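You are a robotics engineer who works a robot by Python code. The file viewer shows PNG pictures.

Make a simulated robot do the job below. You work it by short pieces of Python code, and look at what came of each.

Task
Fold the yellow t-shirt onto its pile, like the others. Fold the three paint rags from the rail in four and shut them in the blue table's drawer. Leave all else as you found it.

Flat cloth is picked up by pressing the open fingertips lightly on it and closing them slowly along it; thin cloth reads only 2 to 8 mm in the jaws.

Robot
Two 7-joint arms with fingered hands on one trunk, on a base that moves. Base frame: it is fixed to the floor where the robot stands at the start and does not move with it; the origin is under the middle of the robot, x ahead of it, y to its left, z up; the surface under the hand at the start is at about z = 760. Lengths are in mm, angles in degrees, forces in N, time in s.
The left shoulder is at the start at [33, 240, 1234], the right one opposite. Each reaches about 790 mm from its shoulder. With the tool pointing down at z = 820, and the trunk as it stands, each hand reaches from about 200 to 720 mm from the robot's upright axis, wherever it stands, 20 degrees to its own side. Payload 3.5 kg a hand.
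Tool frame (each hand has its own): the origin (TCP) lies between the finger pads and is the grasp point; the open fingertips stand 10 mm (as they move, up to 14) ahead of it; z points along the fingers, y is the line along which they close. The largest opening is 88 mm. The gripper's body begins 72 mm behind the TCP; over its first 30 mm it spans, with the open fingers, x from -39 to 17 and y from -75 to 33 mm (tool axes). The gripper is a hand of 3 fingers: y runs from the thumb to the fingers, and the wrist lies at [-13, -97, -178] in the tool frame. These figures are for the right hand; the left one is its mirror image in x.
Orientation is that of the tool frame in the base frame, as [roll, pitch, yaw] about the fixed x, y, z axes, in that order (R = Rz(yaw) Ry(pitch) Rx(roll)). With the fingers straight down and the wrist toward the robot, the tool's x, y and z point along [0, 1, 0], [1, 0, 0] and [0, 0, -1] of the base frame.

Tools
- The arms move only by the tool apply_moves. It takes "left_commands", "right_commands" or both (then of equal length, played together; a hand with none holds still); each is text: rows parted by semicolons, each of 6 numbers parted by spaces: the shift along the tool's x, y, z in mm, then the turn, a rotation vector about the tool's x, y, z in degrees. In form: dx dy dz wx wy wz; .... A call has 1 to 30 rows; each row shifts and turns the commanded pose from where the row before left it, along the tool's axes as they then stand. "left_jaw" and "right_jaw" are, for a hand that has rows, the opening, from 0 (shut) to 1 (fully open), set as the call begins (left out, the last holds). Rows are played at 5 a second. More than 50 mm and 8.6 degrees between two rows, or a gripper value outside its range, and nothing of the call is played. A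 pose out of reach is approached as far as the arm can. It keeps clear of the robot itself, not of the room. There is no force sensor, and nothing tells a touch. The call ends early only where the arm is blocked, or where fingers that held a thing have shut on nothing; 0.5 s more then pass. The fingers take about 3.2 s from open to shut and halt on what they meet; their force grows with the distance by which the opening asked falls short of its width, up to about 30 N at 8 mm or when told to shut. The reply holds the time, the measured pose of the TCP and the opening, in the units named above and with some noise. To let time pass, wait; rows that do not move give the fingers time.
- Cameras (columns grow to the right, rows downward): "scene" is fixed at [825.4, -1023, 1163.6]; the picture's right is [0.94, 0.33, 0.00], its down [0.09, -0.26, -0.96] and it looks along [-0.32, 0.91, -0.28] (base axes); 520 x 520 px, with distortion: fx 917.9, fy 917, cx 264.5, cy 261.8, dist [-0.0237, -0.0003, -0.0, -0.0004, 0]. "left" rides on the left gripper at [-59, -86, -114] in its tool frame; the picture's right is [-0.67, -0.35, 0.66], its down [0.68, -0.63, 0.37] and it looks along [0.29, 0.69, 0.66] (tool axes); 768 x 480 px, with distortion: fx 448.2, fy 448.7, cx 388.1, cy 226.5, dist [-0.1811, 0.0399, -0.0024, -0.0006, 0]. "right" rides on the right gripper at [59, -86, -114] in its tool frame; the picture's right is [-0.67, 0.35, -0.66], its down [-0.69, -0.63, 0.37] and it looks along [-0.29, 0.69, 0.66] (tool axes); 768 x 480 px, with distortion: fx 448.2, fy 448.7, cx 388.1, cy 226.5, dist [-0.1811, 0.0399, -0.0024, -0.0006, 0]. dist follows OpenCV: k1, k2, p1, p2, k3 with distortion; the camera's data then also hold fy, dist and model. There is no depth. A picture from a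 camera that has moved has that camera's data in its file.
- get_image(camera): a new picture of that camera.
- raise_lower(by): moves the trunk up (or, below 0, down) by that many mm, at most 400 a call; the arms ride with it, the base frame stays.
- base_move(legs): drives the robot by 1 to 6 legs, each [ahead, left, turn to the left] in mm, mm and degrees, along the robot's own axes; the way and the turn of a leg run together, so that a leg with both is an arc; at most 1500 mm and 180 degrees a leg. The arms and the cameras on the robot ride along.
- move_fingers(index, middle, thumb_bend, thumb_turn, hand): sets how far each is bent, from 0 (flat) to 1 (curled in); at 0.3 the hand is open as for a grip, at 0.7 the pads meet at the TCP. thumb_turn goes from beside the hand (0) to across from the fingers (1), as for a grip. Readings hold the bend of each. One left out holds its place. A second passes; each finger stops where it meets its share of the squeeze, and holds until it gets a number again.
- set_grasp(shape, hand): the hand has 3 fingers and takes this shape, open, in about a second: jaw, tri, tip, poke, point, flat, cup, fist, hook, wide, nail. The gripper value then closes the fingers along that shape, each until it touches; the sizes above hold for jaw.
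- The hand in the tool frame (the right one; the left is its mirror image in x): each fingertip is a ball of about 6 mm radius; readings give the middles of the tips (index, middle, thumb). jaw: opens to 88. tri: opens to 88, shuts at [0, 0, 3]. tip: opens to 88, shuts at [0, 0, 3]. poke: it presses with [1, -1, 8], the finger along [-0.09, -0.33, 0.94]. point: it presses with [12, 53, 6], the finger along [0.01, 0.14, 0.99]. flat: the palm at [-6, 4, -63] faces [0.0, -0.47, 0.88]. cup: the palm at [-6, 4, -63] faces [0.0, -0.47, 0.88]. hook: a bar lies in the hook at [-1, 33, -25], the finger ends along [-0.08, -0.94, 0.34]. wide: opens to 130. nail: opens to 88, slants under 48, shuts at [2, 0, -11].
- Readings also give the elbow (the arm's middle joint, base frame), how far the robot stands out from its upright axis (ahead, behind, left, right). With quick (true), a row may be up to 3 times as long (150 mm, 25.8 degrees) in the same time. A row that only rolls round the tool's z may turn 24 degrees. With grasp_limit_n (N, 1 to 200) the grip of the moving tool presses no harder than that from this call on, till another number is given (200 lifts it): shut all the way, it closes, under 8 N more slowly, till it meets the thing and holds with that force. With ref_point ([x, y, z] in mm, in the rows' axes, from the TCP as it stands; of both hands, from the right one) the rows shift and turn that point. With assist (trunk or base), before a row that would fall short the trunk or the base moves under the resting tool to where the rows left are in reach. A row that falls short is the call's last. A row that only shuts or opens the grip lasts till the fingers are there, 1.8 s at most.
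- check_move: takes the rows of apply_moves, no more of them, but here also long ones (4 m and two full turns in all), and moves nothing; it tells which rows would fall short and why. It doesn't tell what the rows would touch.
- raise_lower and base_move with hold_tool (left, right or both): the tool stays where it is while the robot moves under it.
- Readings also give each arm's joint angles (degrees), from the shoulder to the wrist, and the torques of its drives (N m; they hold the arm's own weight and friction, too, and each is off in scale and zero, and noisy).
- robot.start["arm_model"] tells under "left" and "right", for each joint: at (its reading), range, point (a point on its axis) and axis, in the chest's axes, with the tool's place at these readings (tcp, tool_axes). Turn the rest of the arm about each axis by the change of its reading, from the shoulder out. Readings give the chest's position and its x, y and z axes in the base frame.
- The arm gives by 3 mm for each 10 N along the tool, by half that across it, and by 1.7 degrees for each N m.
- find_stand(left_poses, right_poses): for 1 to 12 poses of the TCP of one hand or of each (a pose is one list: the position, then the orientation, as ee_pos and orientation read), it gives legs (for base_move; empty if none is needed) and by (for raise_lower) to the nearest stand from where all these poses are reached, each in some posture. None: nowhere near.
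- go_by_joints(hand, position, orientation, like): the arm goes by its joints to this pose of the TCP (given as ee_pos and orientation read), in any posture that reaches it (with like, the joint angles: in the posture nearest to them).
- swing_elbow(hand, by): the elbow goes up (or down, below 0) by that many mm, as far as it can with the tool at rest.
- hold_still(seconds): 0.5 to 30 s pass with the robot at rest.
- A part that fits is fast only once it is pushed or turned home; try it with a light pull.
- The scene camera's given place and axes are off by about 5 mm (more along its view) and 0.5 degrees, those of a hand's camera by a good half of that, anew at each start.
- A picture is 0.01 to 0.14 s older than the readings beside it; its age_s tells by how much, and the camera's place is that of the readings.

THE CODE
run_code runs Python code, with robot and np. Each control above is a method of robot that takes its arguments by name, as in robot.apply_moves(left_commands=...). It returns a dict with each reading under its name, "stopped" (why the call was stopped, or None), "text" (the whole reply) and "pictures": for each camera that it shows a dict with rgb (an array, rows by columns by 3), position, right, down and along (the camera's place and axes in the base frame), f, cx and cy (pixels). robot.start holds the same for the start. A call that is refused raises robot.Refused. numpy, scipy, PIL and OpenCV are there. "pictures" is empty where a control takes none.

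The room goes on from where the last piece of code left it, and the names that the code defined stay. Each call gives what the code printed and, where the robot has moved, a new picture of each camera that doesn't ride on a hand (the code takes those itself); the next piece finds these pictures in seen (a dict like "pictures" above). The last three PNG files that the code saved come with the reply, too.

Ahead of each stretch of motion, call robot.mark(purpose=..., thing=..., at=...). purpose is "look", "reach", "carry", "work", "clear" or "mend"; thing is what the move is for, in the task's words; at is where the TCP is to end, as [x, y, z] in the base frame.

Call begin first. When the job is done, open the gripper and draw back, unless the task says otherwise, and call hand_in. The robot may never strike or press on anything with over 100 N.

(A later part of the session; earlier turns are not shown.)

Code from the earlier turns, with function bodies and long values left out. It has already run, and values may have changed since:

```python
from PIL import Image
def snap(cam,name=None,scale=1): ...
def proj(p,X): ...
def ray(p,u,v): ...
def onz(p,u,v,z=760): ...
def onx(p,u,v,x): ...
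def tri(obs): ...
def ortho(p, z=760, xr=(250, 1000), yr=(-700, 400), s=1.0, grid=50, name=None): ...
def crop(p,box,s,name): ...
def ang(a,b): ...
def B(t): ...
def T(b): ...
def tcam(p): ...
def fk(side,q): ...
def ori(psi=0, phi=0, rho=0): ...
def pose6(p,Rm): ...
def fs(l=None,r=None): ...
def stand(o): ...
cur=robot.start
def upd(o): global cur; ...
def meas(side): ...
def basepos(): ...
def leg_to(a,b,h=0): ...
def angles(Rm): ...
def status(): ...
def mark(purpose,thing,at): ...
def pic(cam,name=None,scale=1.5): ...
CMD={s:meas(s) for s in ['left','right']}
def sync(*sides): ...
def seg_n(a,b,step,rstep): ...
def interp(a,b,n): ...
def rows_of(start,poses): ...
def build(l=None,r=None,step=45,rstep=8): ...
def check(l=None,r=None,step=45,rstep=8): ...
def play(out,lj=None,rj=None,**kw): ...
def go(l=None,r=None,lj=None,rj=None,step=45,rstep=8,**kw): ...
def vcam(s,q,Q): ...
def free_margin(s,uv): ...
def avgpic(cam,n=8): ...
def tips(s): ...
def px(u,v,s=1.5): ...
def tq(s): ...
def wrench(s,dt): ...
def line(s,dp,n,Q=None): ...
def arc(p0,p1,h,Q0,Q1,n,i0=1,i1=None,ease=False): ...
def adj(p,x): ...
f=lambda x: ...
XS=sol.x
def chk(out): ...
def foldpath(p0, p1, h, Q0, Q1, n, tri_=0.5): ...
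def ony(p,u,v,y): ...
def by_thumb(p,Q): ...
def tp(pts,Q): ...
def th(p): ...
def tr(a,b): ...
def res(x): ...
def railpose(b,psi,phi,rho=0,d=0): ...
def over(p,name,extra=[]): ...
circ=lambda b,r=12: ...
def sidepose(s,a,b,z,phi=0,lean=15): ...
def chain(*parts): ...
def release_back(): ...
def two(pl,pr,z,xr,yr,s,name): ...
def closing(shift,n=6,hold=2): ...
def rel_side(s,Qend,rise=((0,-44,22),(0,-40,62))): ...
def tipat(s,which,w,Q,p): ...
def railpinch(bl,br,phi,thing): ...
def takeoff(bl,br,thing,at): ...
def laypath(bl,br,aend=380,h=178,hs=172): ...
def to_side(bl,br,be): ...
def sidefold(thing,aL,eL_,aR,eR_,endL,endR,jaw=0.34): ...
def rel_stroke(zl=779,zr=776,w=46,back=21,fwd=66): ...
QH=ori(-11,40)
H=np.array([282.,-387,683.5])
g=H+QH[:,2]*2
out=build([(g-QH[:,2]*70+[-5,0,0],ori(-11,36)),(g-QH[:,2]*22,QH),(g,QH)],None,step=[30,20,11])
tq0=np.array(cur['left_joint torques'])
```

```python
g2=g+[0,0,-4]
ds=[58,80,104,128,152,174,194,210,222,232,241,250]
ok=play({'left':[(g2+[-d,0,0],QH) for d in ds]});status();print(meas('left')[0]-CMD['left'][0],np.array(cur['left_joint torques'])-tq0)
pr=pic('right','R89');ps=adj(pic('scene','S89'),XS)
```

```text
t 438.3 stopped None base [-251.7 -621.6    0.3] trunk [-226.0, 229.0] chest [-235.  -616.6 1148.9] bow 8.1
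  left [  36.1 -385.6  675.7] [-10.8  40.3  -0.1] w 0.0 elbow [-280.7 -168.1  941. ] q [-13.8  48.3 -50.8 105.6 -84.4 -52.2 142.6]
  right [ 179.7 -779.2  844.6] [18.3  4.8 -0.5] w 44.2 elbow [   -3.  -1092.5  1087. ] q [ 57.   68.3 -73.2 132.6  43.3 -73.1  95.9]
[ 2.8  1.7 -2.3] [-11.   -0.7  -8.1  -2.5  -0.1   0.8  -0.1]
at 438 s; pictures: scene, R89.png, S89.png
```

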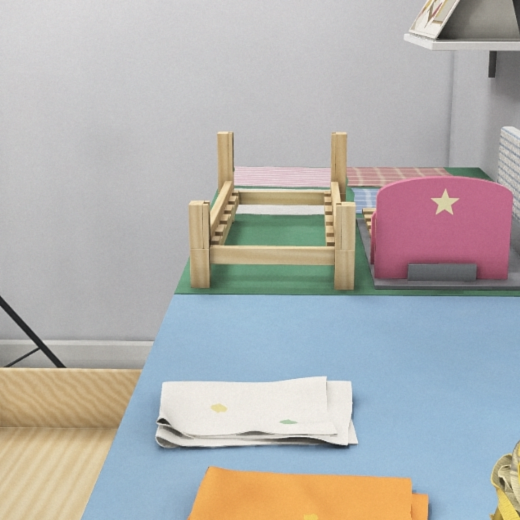

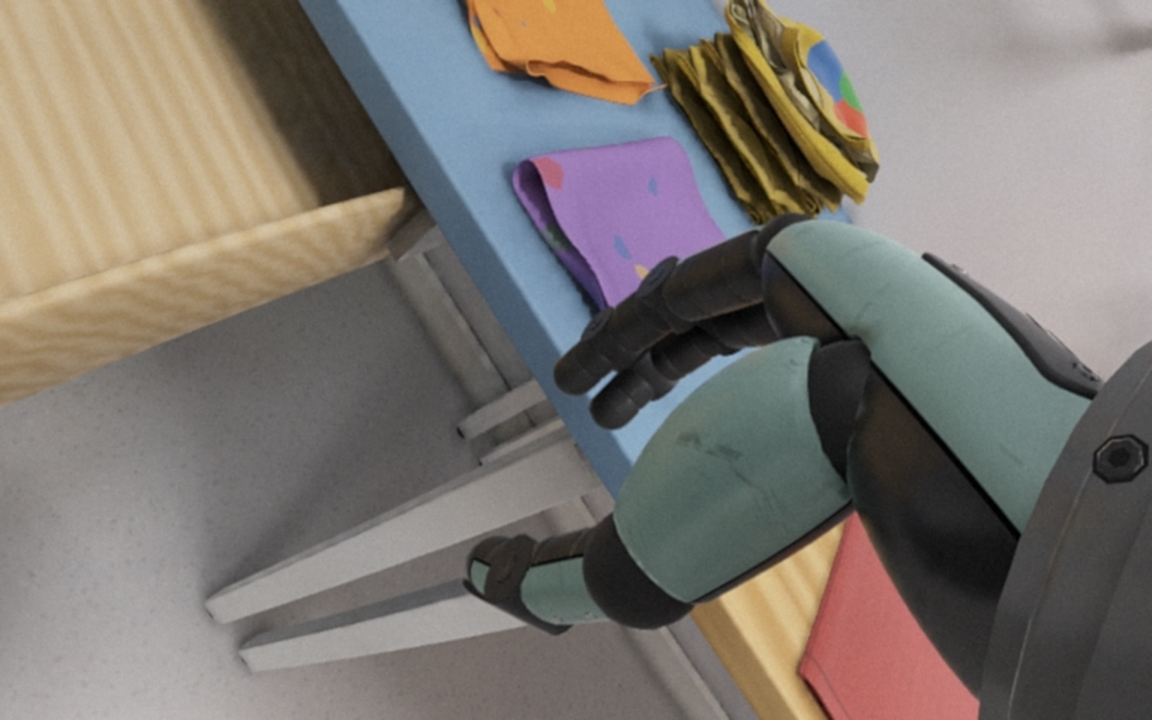

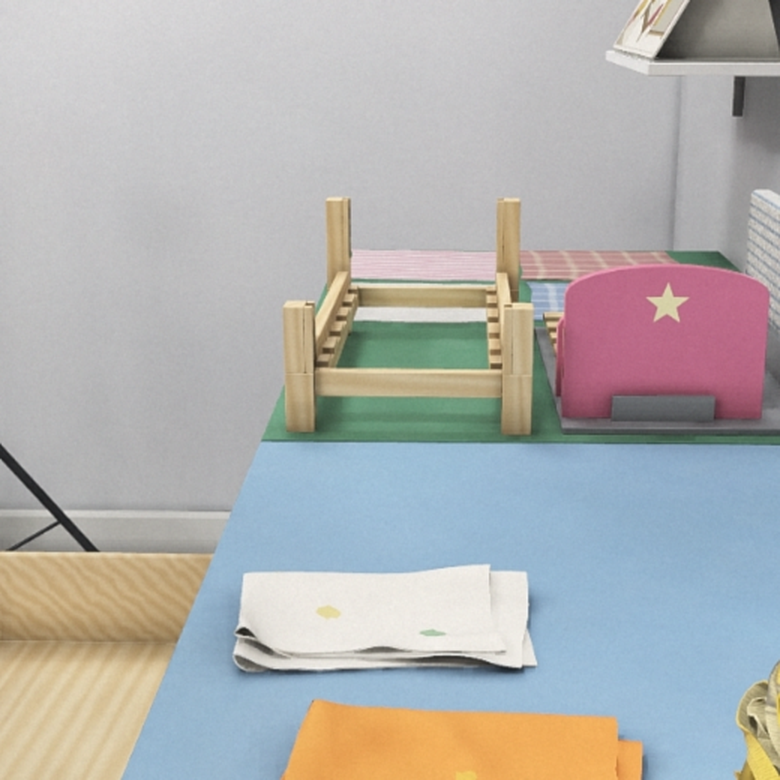

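```python
for seg in ((255,260,265),(270,275,281),(287,292,297)):
    ok=play({'left':[(g2+[-d,0,0],QH) for d in seg]});lag=meas('left')[0]-CMD['left'][0];print(seg[-1],lag.round(1),cur['left_joint torques'],cur['left_grip_width'])
    if not ok or lag[0]>5: break
status()
pr=pic('right','R90');ps=adj(pic('scene'),XS)
```

```text
265 [ 2.6  1.6 -2.5] [-2.5, 4.13, -0.59, 8.39, -0.98, -0.14, 0.01] 0.0
281 [ 2.6  1.7 -2.4] [-2.11, 3.69, -0.61, 7.89, -1.17, -0.42, 0.08] 0.0
297 [ 2.2  1.6 -2.4] [-2.6, 3.72, -1.08, 7.74, -1.2, -0.46, 0.09] 0.0
t 441.2 stopped None base [-251.7 -621.6    0.3] trunk [-226.0, 229.0] chest [-234.9 -616.2 1148.8] bow 8.1
  left [ -11.5 -385.6  675.6] [-10.7  40.2  -0.3] w 0.0 elbow [-306.6 -167.4  953. ] q [-19.3  49.3 -52.8 106.4 -89.  -57.2 146.7]
  right [ 179.9 -778.9  844.6] [18.3  4.7 -0.5] w 44.2 elbow [   -3.  -1092.5  1087. ] q [ 57.1  68.3 -73.2 132.6  43.3 -73.1  95.9]
at 441 s; pictures: scene, R90.png
```

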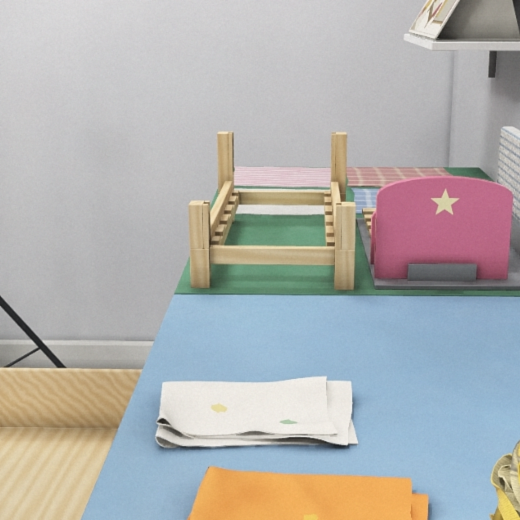

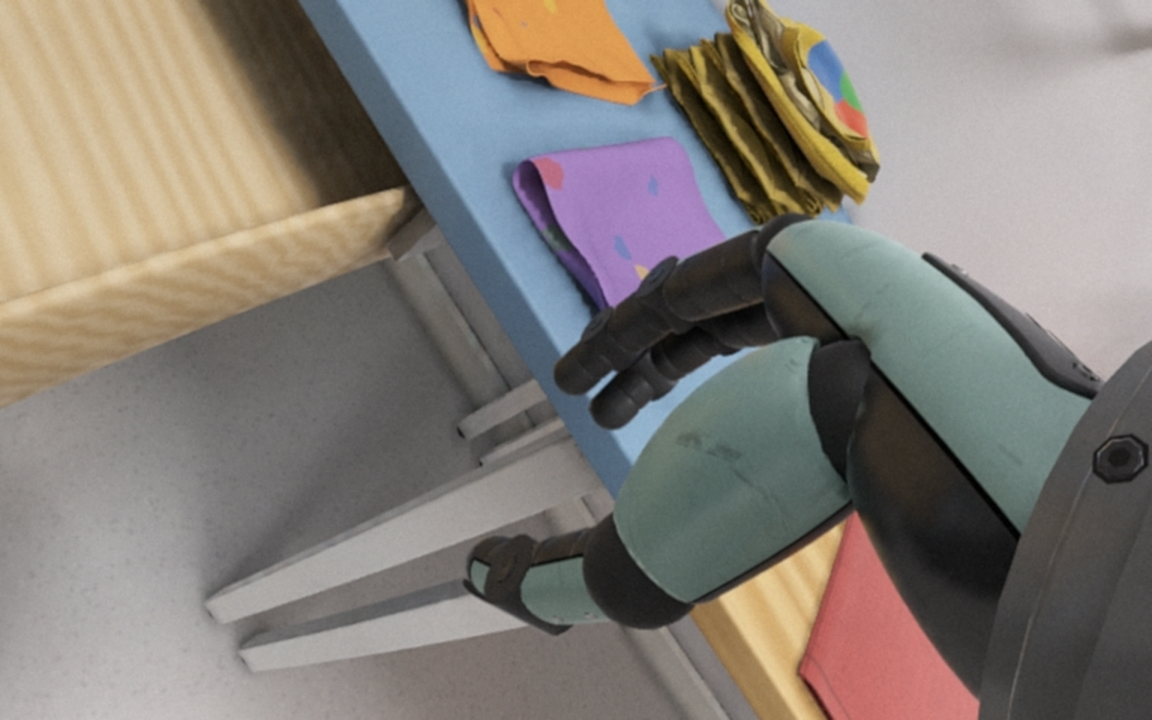

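```python
mark('clear',"blue table's drawer",(-10,-385,790))
pH=CMD['left'][0].copy()
play({'left':[(pH+[1,0,0],QH)]*5},0.36)
mark('reach','white and purple paint rags',(345,-550,835))
l=[(pH+[-16,2,24],QH),(pH+[-16,6,70],ori(-11,34)),((40,-375,830),ori(-8,18)),((190,-368,860),ori(-4,4))]
r=[(CMD['right'][0],CMD['right'][1])]*1+[((190,-775,846),ori(16,4)),((250,-755,850),ori(9,3)),((320,-740,842),ori(2,2))]
out=build(l,r,step=[15,26,42,48]);print(chk(out))
play(out,0.5,0.5);status()
pl=pic('left','L91'); pr=pic('right','R91');P91=(pl,pr)
```

```text
11 left hand would fall short: row 6, 7, 8, 9 (row 6: joint 4 at its end (1 is at the shoulder); short by 5.0 mm and 1.0 degrees; another posture of the arm reaches the last pose; with assist the robot looks for a place from which the rows are in reach)
False
!! stopped None {'left': np.float64(187.18964469338857), 'right': np.float64(92.41164934495694)}

t 445.2 stopped None base [-251.7 -621.6    0.3] trunk [-226.0, 229.0] chest [-235.8 -616.8 1149.8] bow 8.0
  left [  13.5 -377.2  798.2] [-9.2 24.1 -0.2] w 43.6 elbow [-311.  -124.1 1018. ] q [-27.1  61.8 -34.3 143.7 -30.5 -51.3  93.7]
  right [ 230.3 -761.1  848.7] [11.2  3.5  0.4] w 44.2 elbow [   30.8 -1061.2  1080. ] q [ 62.   60.3 -71.7 121.9  51.2 -77.9  98.6]
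at 445 s; pictures: scene, L91.png, R91.png
```

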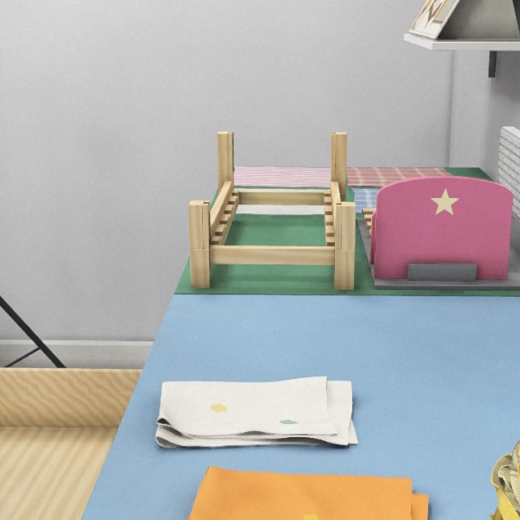

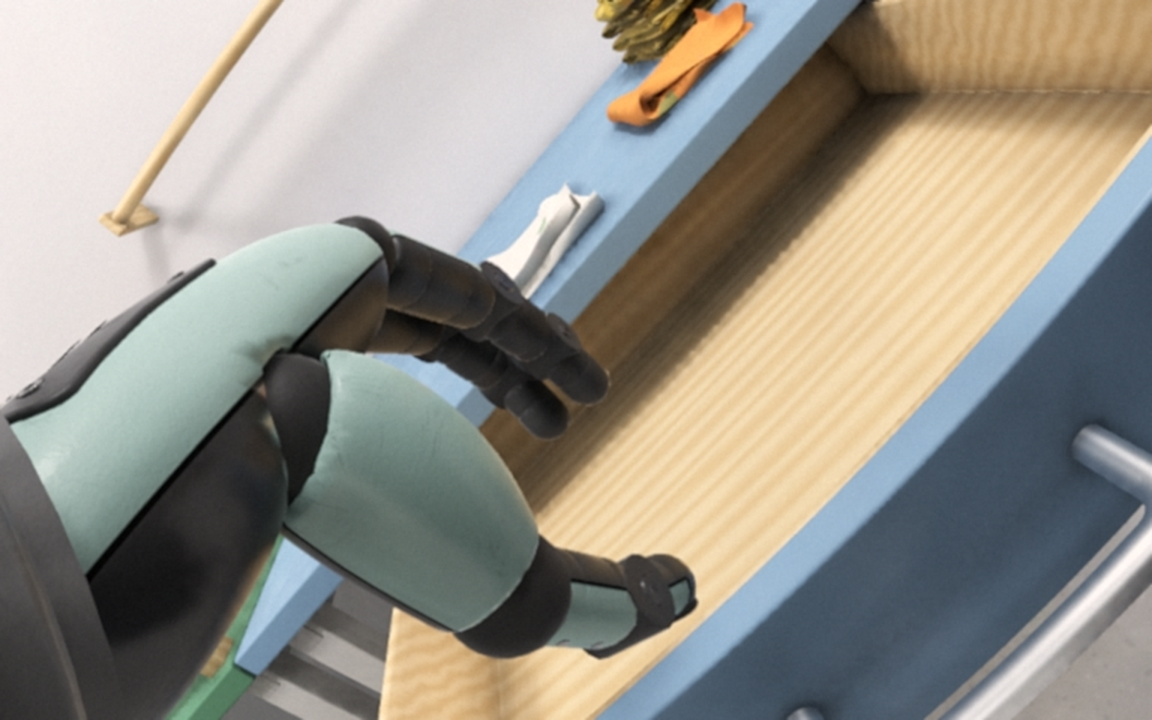

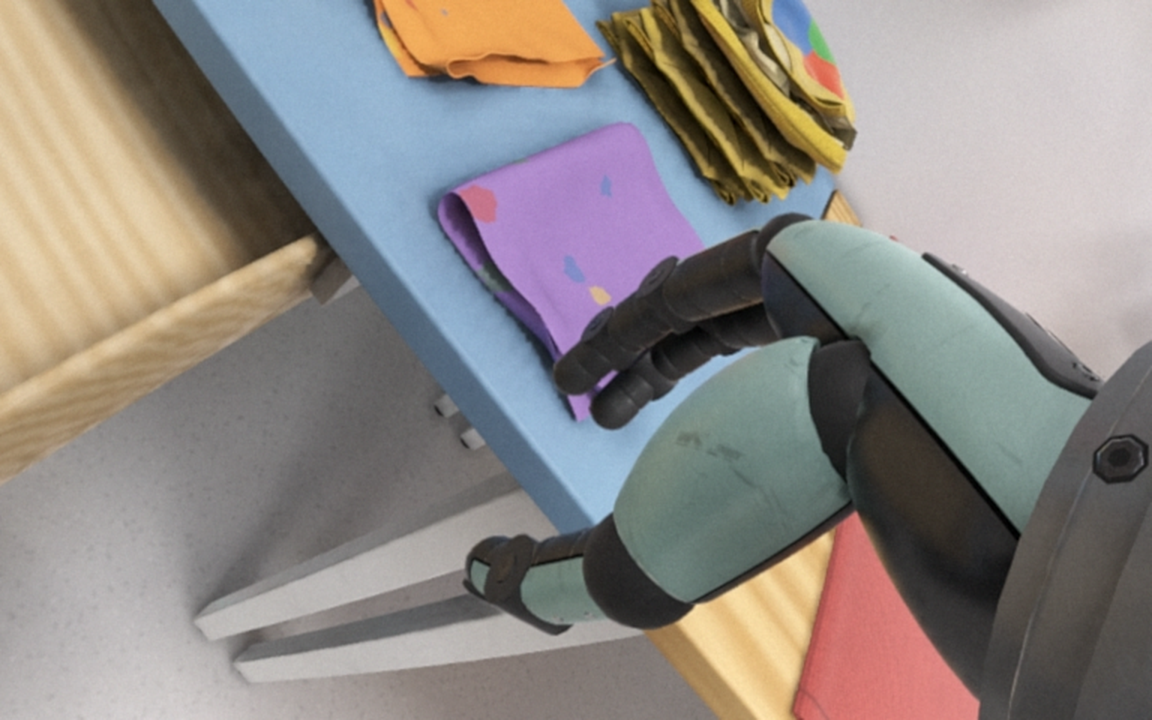

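```python
def line_a(obs):
    # a line along a, seen by several cameras: its b and z
    A=[];bb=[]
    for p,u,v in obs:
        d=ray(p,u,v);n=np.array([d[2],-d[1]]);n/=np.linalg.norm(n);A.append(n);bb.append(n@p['position'][1:])
    return np.linalg.lstsq(np.array(A),np.array(bb),rcond=None)[0]
print('left floor line',line_a([(ps,60,427),(pl,*px(500,700))]))
print('left top edge',line_a([(ps,60,368.5),(pl,*px(384,690))]))
for z in (645,650,655):
    print(z,'right floor line',onz(pl,*px(1050,93),z),'back corner',onz(pl,*px(865,95),z),'back wall foot',onz(pl,*px(690,290),z))
print('right top inner',line_a([(pr,*px(150,312)),(pl,*px(872,2))]),[onz(pr,*px(150,312),z) for z in (720,725)])
print('front top inner',onz(pl,*px(900,408),724),'blue inner',onz(pl,*px(900,414),733),'blue outer',onz(pl,*px(920,440),733))
```

```text
left floor line [-159.7  645. ]
left top edge [-144.6  718.9]
645 right floor line [ 198.7 -647.8  645. ] back corner [ 401.6 -648.9  645. ] back wall foot [ 407.7 -429.2  645. ]
650 right floor line [ 191.5 -642.5  650. ] back corner [ 389.8 -643.7  650. ] back wall foot [ 395.9 -428.9  650. ]
655 right floor line [ 184.4 -637.3  655. ] back corner [ 378.1 -638.4  655. ] back wall foot [ 384.  -428.6  655. ]
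right top inner [-652.2  726.2] [array([ 239.6, -650.3,  720. ]), array([ 237.3, -651.8,  725. ])]
front top inner [  38.6 -435.5  724. ] blue inner [  27.  -432.8  733. ] blue outer [  14.6 -430.3  733. ]
at 445 s; pictures: none, as the robot has not moved
```

```python
l=[((110,-372,812),ori(-7,16)),((215,-368,835),ori(-3,8)),((325,-366,842),ori(0,2))]
r=[((260,-753,847),ori(8,3)),((290,-745,845),ori(4,2)),((318,-738,842),ori(0,2))]
out=build(l,r,step=40)
if chk(out):
    play(out,0.5,0.5);status()
pl=pic('left','L92'); pr=pic('right','R92');ps=adj(pic('scene'),XS);P92=(ps,pl,pr)
I1=ortho(pl,z=770,xr=(310,620),yr=(-660,-280),s=1.8);I2=ortho(pr,z=770,xr=(310,620),yr=(-860,-480),s=1.8)
I=Image.new('RGB',(I1.width*2,I1.height));I.paste(I1,(0,0));I.paste(I2,(I1.width,0));I.save('O92.png')
```

```text
9 every row is in reach
t 447.5 stopped None base [-251.7 -621.6    0.3] trunk [-226.0, 229.0] chest [-232.7 -616.8 1149.2] bow 8.2
  left [ 325.1 -365.6  842.6] [ 0.2  1.9 -0.1] w 43.6 elbow [ -15.5 -191.   981. ] q [ 40.2  46.7 -30.6  99.2  55.6 -84.   66. ]
  right [ 319.2 -738.2  840.8] [ 0.2  2.  -0.1] w 44.2 elbow [  74.5 -998.3 1067. ] q [ 68.2  46.8 -70.5  99.4  57.4 -81.7  99.7]
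at 447 s; pictures: scene, L92.png, R92.png, O92.png
```

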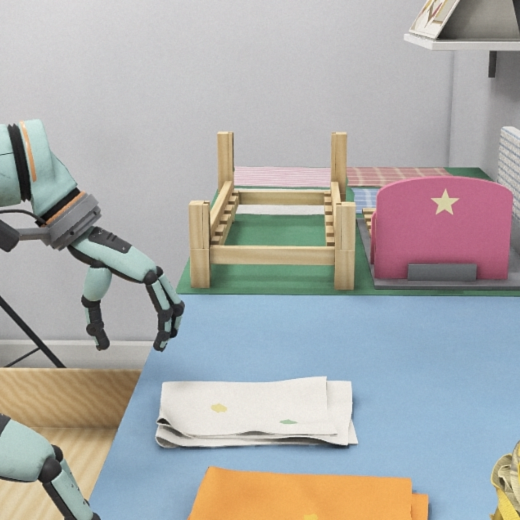

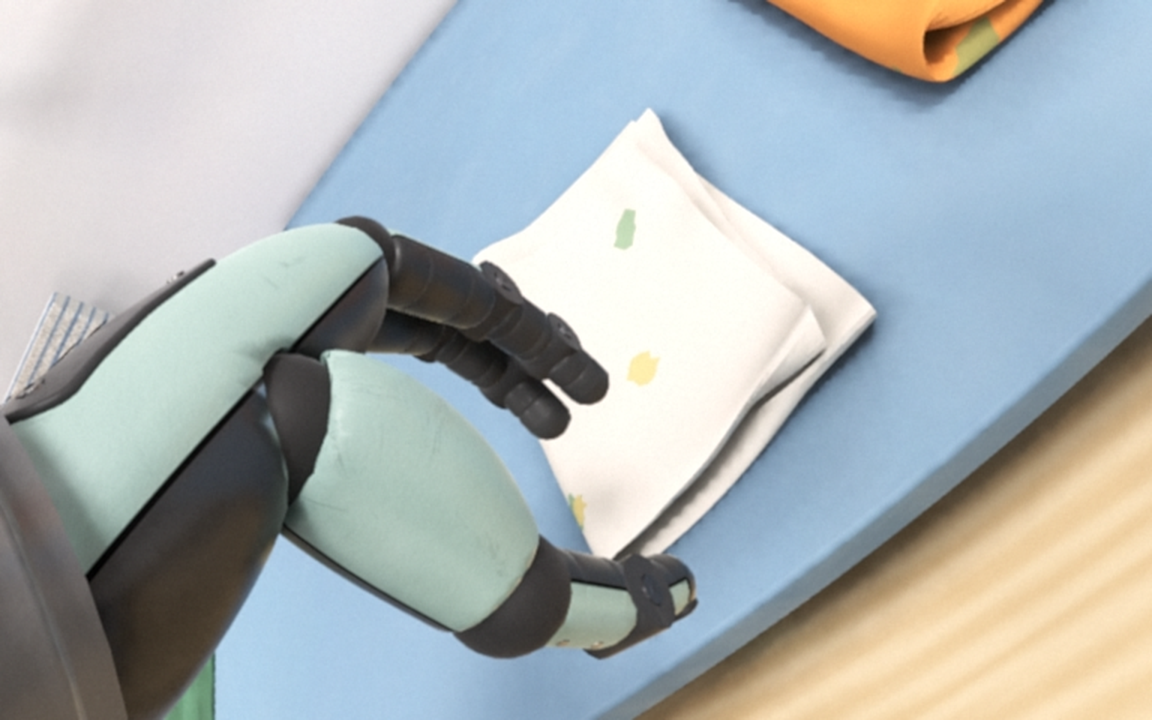

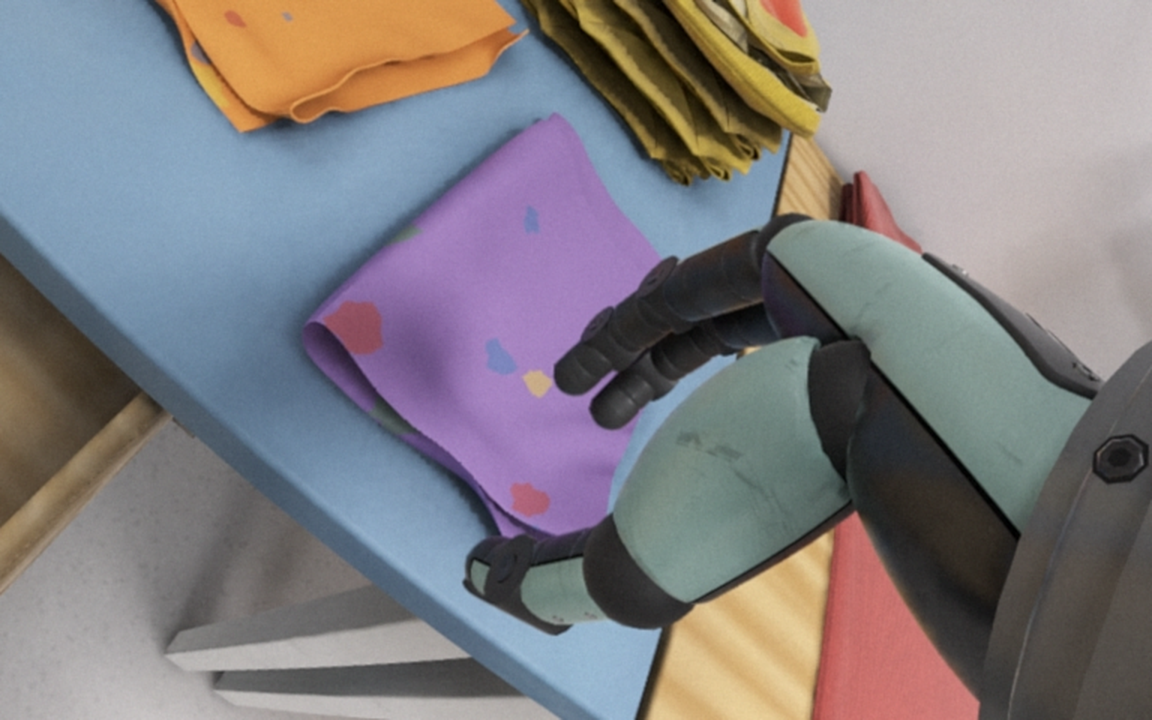

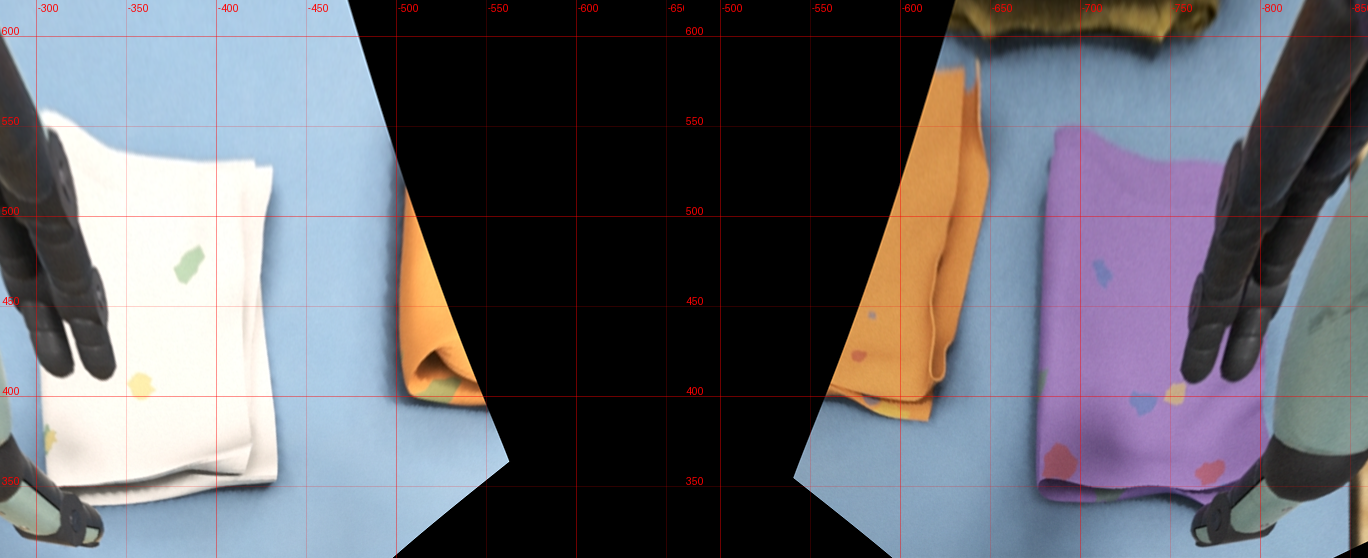

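```python
y=0.46*44+6.3
mark('reach','white and purple paint rags',(385,-552,769))
QL=ori(3,4);QR=ori(0,4)
l=[((351-8+y-6,-368,795),QL),((351-8+y,-368,778),QL),((351-8+y,-368,769.3),QL)]
r=[((347-8+y-6,-737,795),QR),((347-8+y,-737,778),QR),((347-8+y,-737,769.3),QR)]
out=build(l,r,step=[32,18,9])
if chk(out):
    play(out,0.46,0.46);print(tips('left'),tips('right'))
    play(closing({'left':(15,0.8,-0.3),'right':(15,0,-0.3)},6,3),0,0);status()
    mark('carry','white and purple paint rags',(290,-405,935))
    pL,pR=CMD['left'][0].copy(),CMD['right'][0].copy()
    go([(pL+[2,0,22],QL),(pL+[8,0,62],ori(3,8))],[(pR+[2,0,22],QR),(pR+[8,0,62],ori(0,8))],step=[11,20]);status()
pl=pic('left','L93'); pr=pic('right','R93');ps=adj(pic('scene'),XS);crop(ps,(110,300,400,470),4,'c1')
```

```text
5 every row is in reach
[[ 395.2 -370.2  770.2]
 [ 395.  -356.7  770.9]
 [ 343.7 -368.3  768.2]] [[ 391.6 -732.   770.1]
 [ 391.4 -746.1  770. ]
 [ 339.7 -737.6  768.4]]
t 451.2 stopped None base [-251.7 -621.6    0.3] trunk [-226.0, 229.0] chest [-234.7 -616.9 1148.6] bow 8.1
  left [ 385.4 -367.1  772.5] [ 2.8  4.2 -0.1] w 0.0 elbow [  12.  -240.5  964. ] q [ 45.1  36.7 -34.9  75.   42.7 -65.4  57.5]
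  right [ 381.6 -737.1  771.6] [ 0.2  4.2 -0.3] w 13.5 elbow [  84.3 -950.  1033. ] q [ 66.9  35.7 -73.3  74.1  46.9 -62.8  88.7]
t 453.5 stopped None base [-251.7 -621.6    0.3] trunk [-226.0, 229.0] chest [-232.9 -616.7 1149. ] bow 8.2
  left [ 392.4 -365.6  830.8] [2.9 8.  0.2] w 0.0 elbow [  14.3 -226.5  977. ] q [ 45.9  39.7 -31.8  83.3  44.2 -72.   60.7]
  right [ 388.8 -736.7  830.6] [ 0.3  7.7 -0.2] w 0.0 elbow [  88.4 -967.  1060. ] q [ 70.2  40.4 -71.4  82.5  49.  -69.   91.8]
at 454 s; pictures: scene, L93.png, R93.png, c1.png
```

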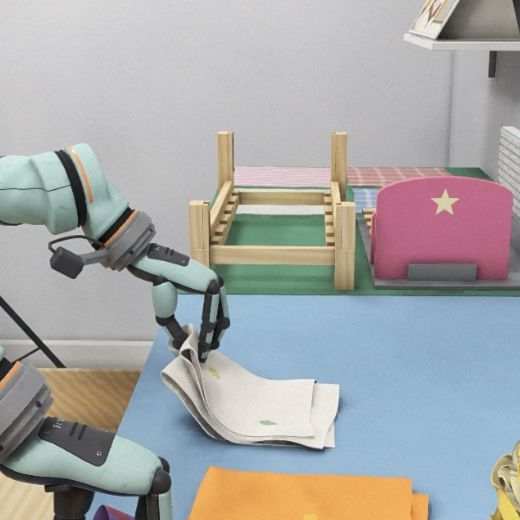

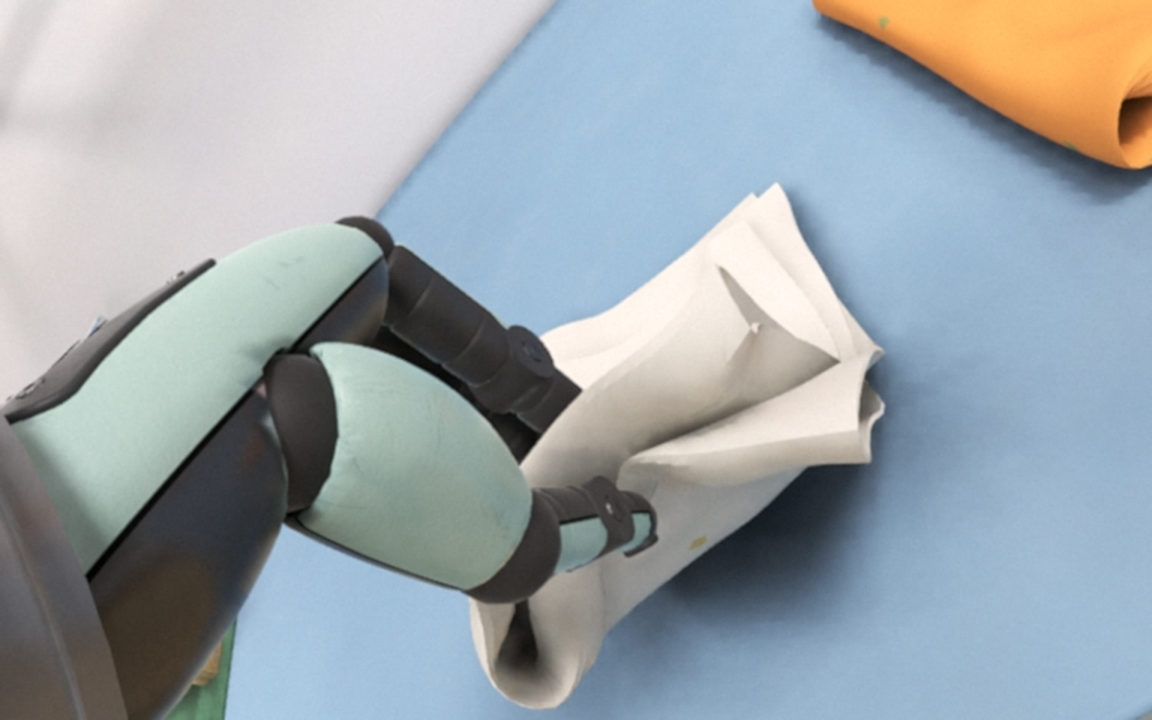

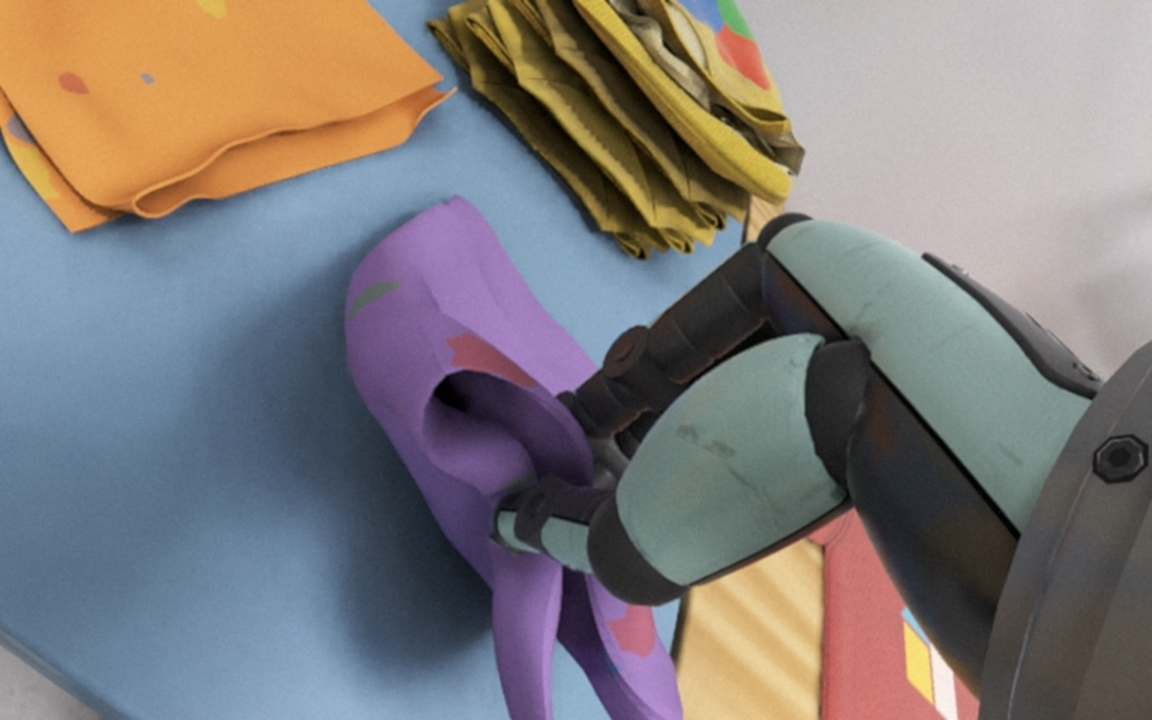

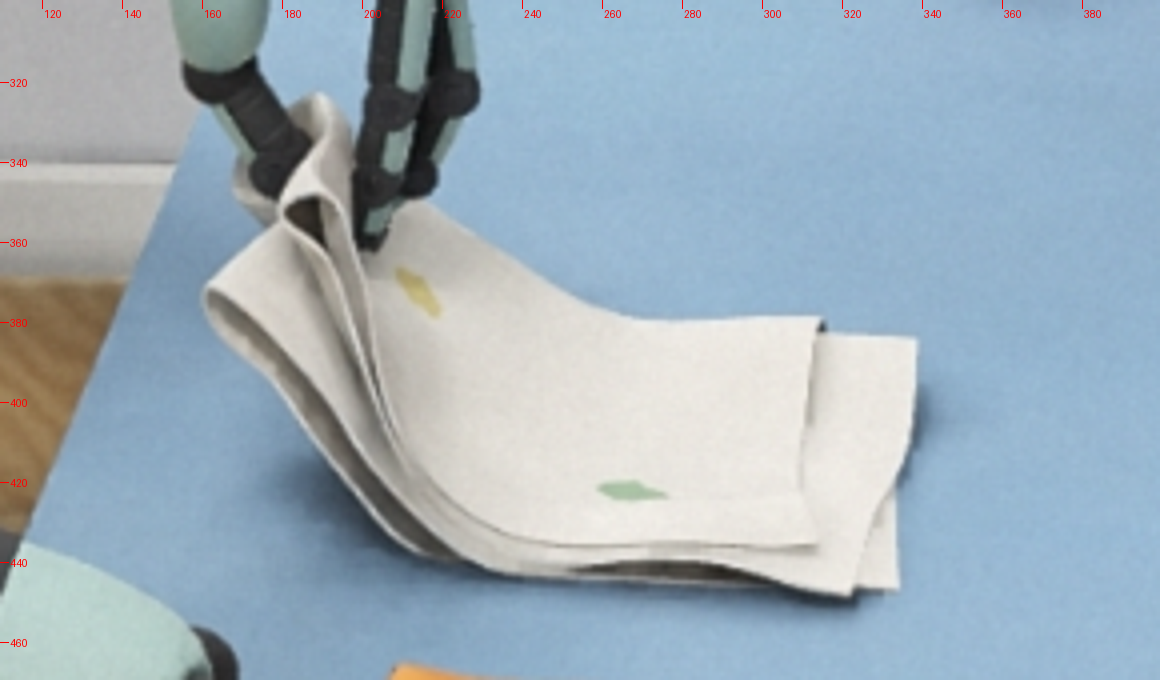

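```python
l=[((385,-366,885),ori(2,8)),((350,-364,925),ori(1,8)),((305,-350,938),ori(0,8)),((288,-300,925),ori(0,8)),((285,-255,895),ori(0,8)),((285,-246,872),ori(0,8))]
r=[((381,-737,885),ori(0,8)),((346,-735,925),ori(0,8)),((303,-712,938),ori(0,8)),((288,-645,925),ori(0,8)),((285,-578,895),ori(0,8)),((285,-565,872),ori(0,8))]
out=build(l,r,step=[20,20,20,24,22,10])
if chk(out): play(out)
status()
pl=pic('left','L94'); pr=pic('right','R94');ps=adj(pic('scene','S94'),XS)
```

```text
19 every row is in reach
t 458.6 stopped None base [-251.7 -621.6    0.3] trunk [-226.0, 229.0] chest [-233.4 -615.3 1148.1] bow 8.2
  left [ 284.4 -245.1  872.6] [0.2 7.7 0.1] w 0.0 elbow [-101.7 -121.3 1010. ] q [ 22.6  62.2 -14.5 107.4  60.4 -69.9  52.9]
  right [ 284.7 -564.   870.5] [ 0.3  7.9 -0.3] w 0.0 elbow [ 114.5 -859.9 1067. ] q [  79.3   21.5  -76.    91.9   59.1 -101.3  121.6]
at 460 s; pictures: scene, L94.png, R94.png, S94.png
```

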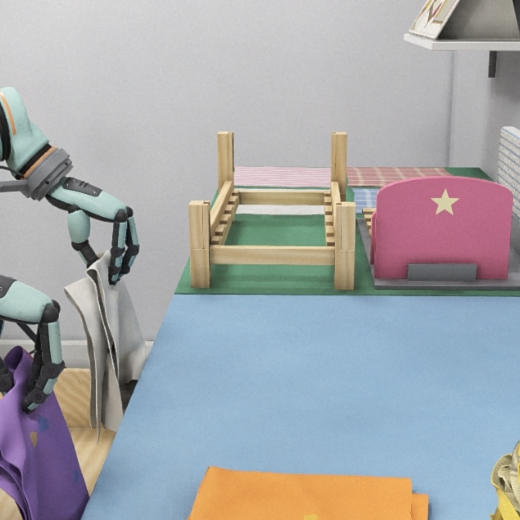

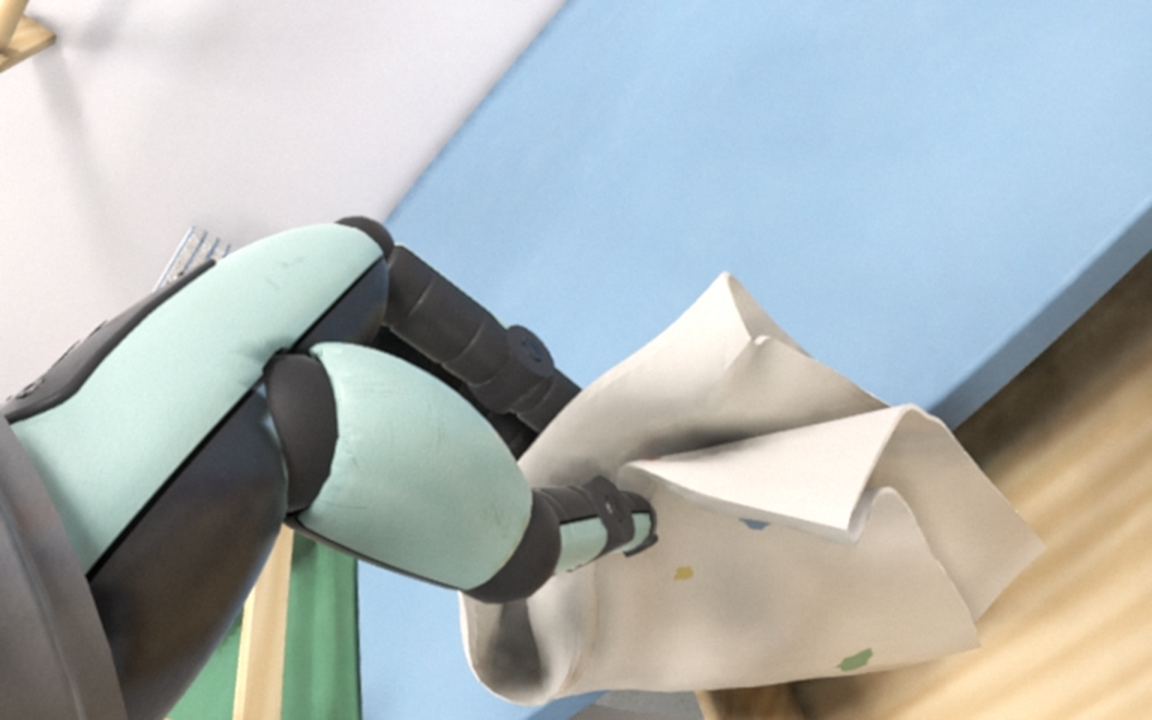

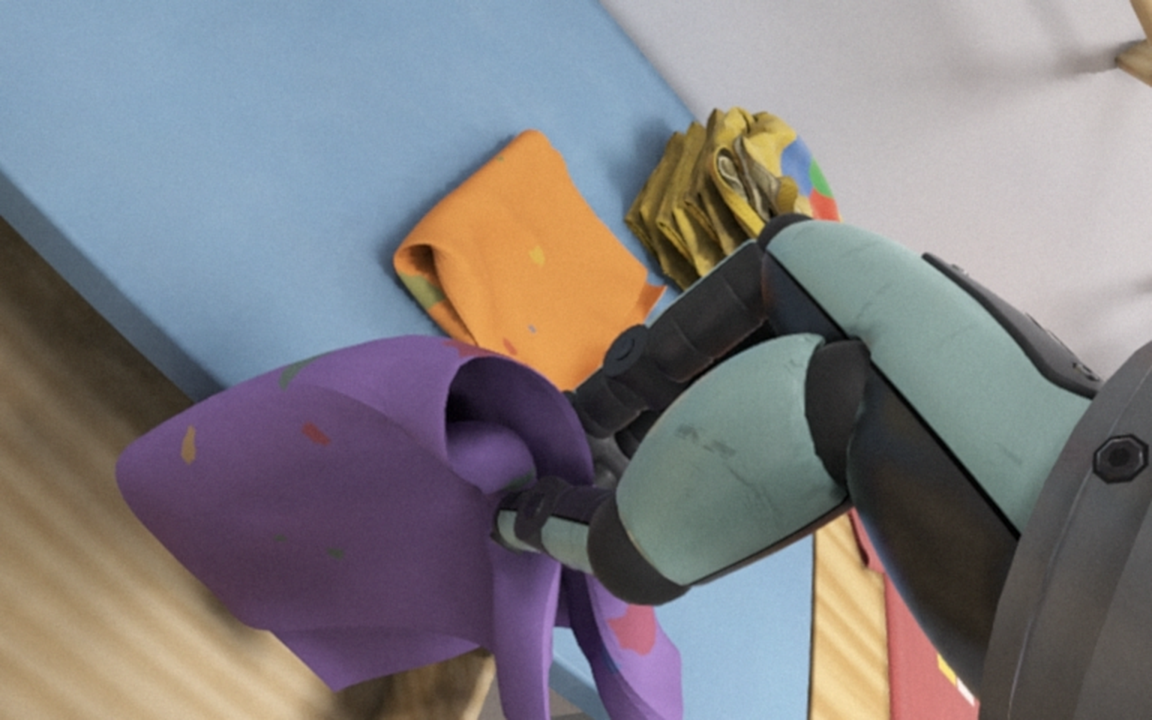

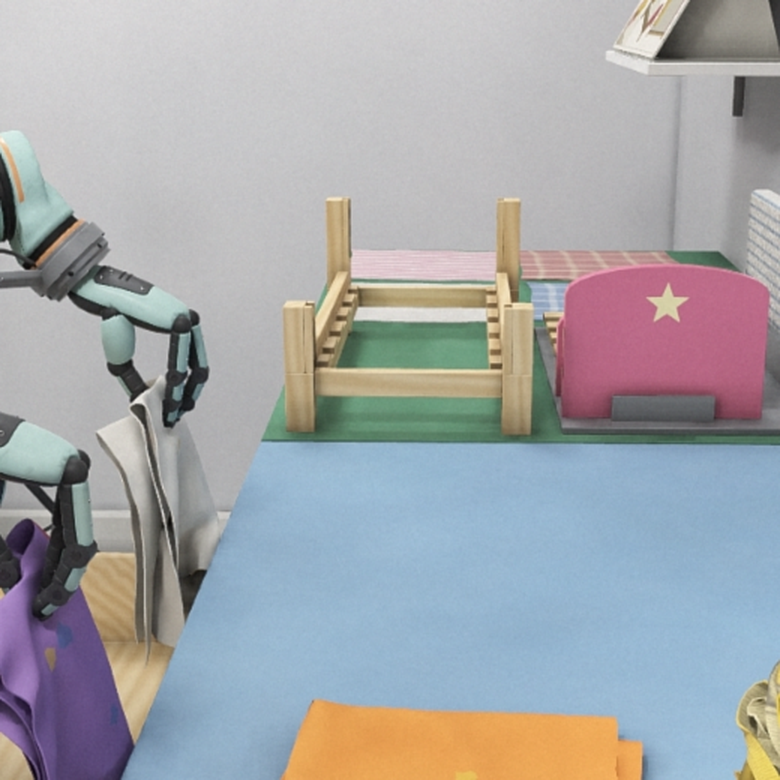

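```python
for nm,a,b in (('white corner A',(1045,545),(147,663)),('white corner B',(978,650),(137,641))):
    print(nm,tri([(pl,*px(*a)),(ps,*px(*b))]))
print('white spine bottom',[onx(pl,*px(720,690),a).round() for a in (270,285,300)],[ony(ps,*px(205,570),b).round() for b in (-185,-200,-240)])
print('white spine top',[onx(pl,*px(520,705),a).round() for a in (270,285)])
print('purple spine bottom',[onx(pr,*px(118,475),a).round() for a in (270,285,300)],'corner',[onx(pr,*px(335,690),a).round() for a in (270,285,300)])
```

```text
white corner A (array([ 269.2, -302. ,  697.3]), [1.5882080454035166, 1.5882080454035157])
white corner B (array([ 253.2, -258.7,  694. ]), [0.6710471286296026, 0.6710471286295969])
white spine bottom [array([ 270., -192.,  767.]), array([ 285., -172.,  732.]), array([ 300., -152.,  696.])] [array([ 295., -185.,  722.]), array([ 298., -200.,  728.]), array([ 305., -240.,  746.])]
white spine top [array([ 270., -166.,  836.]), array([ 285., -142.,  812.])]
purple spine bottom [array([ 270., -492.,  749.]), array([ 285., -489.,  710.]), array([ 300., -487.,  670.])] corner [array([ 270., -603.,  711.]), array([ 285., -621.,  664.]), array([ 300., -638.,  618.])]
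at 460 s; pictures: none, as the robot has not moved
```

```python
mark('carry','white and purple paint rags',(120,-412,670))
l=[((296,-253,833),ori(0,28))];r=[((296,-570,833),ori(0,28))]
out=build(l,r,step=10,rstep=5)
if chk(out): play(out)
status()
pl=pic('left','L95'); pr=pic('right','R95');ps=adj(pic('scene'),XS);crop(ps,(0,240,200,520),4,'c1')
```

```text
5 every row is in reach
t 461.9 stopped None base [-251.7 -621.6    0.3] trunk [-226.0, 229.0] chest [-233.9 -615.5 1148.5] bow 8.2
  left [ 295.7 -252.2  833.6] [ 0.1 27.8  0.2] w 0.0 elbow [-150.6 -157.3  940. ] q [ 10.3  48.3  -9.8 106.3  25.6 -43.1  48.2]
  right [ 296.2 -570.5  832. ] [ 0.4 27.7 -0.3] w 0.0 elbow [ 100.2 -858.6 1029. ] q [  73.4   19.2  -86.6   90.8   31.7 -101.4  134.3]
at 462 s; pictures: scene, L95.png, R95.png, c1.png
```

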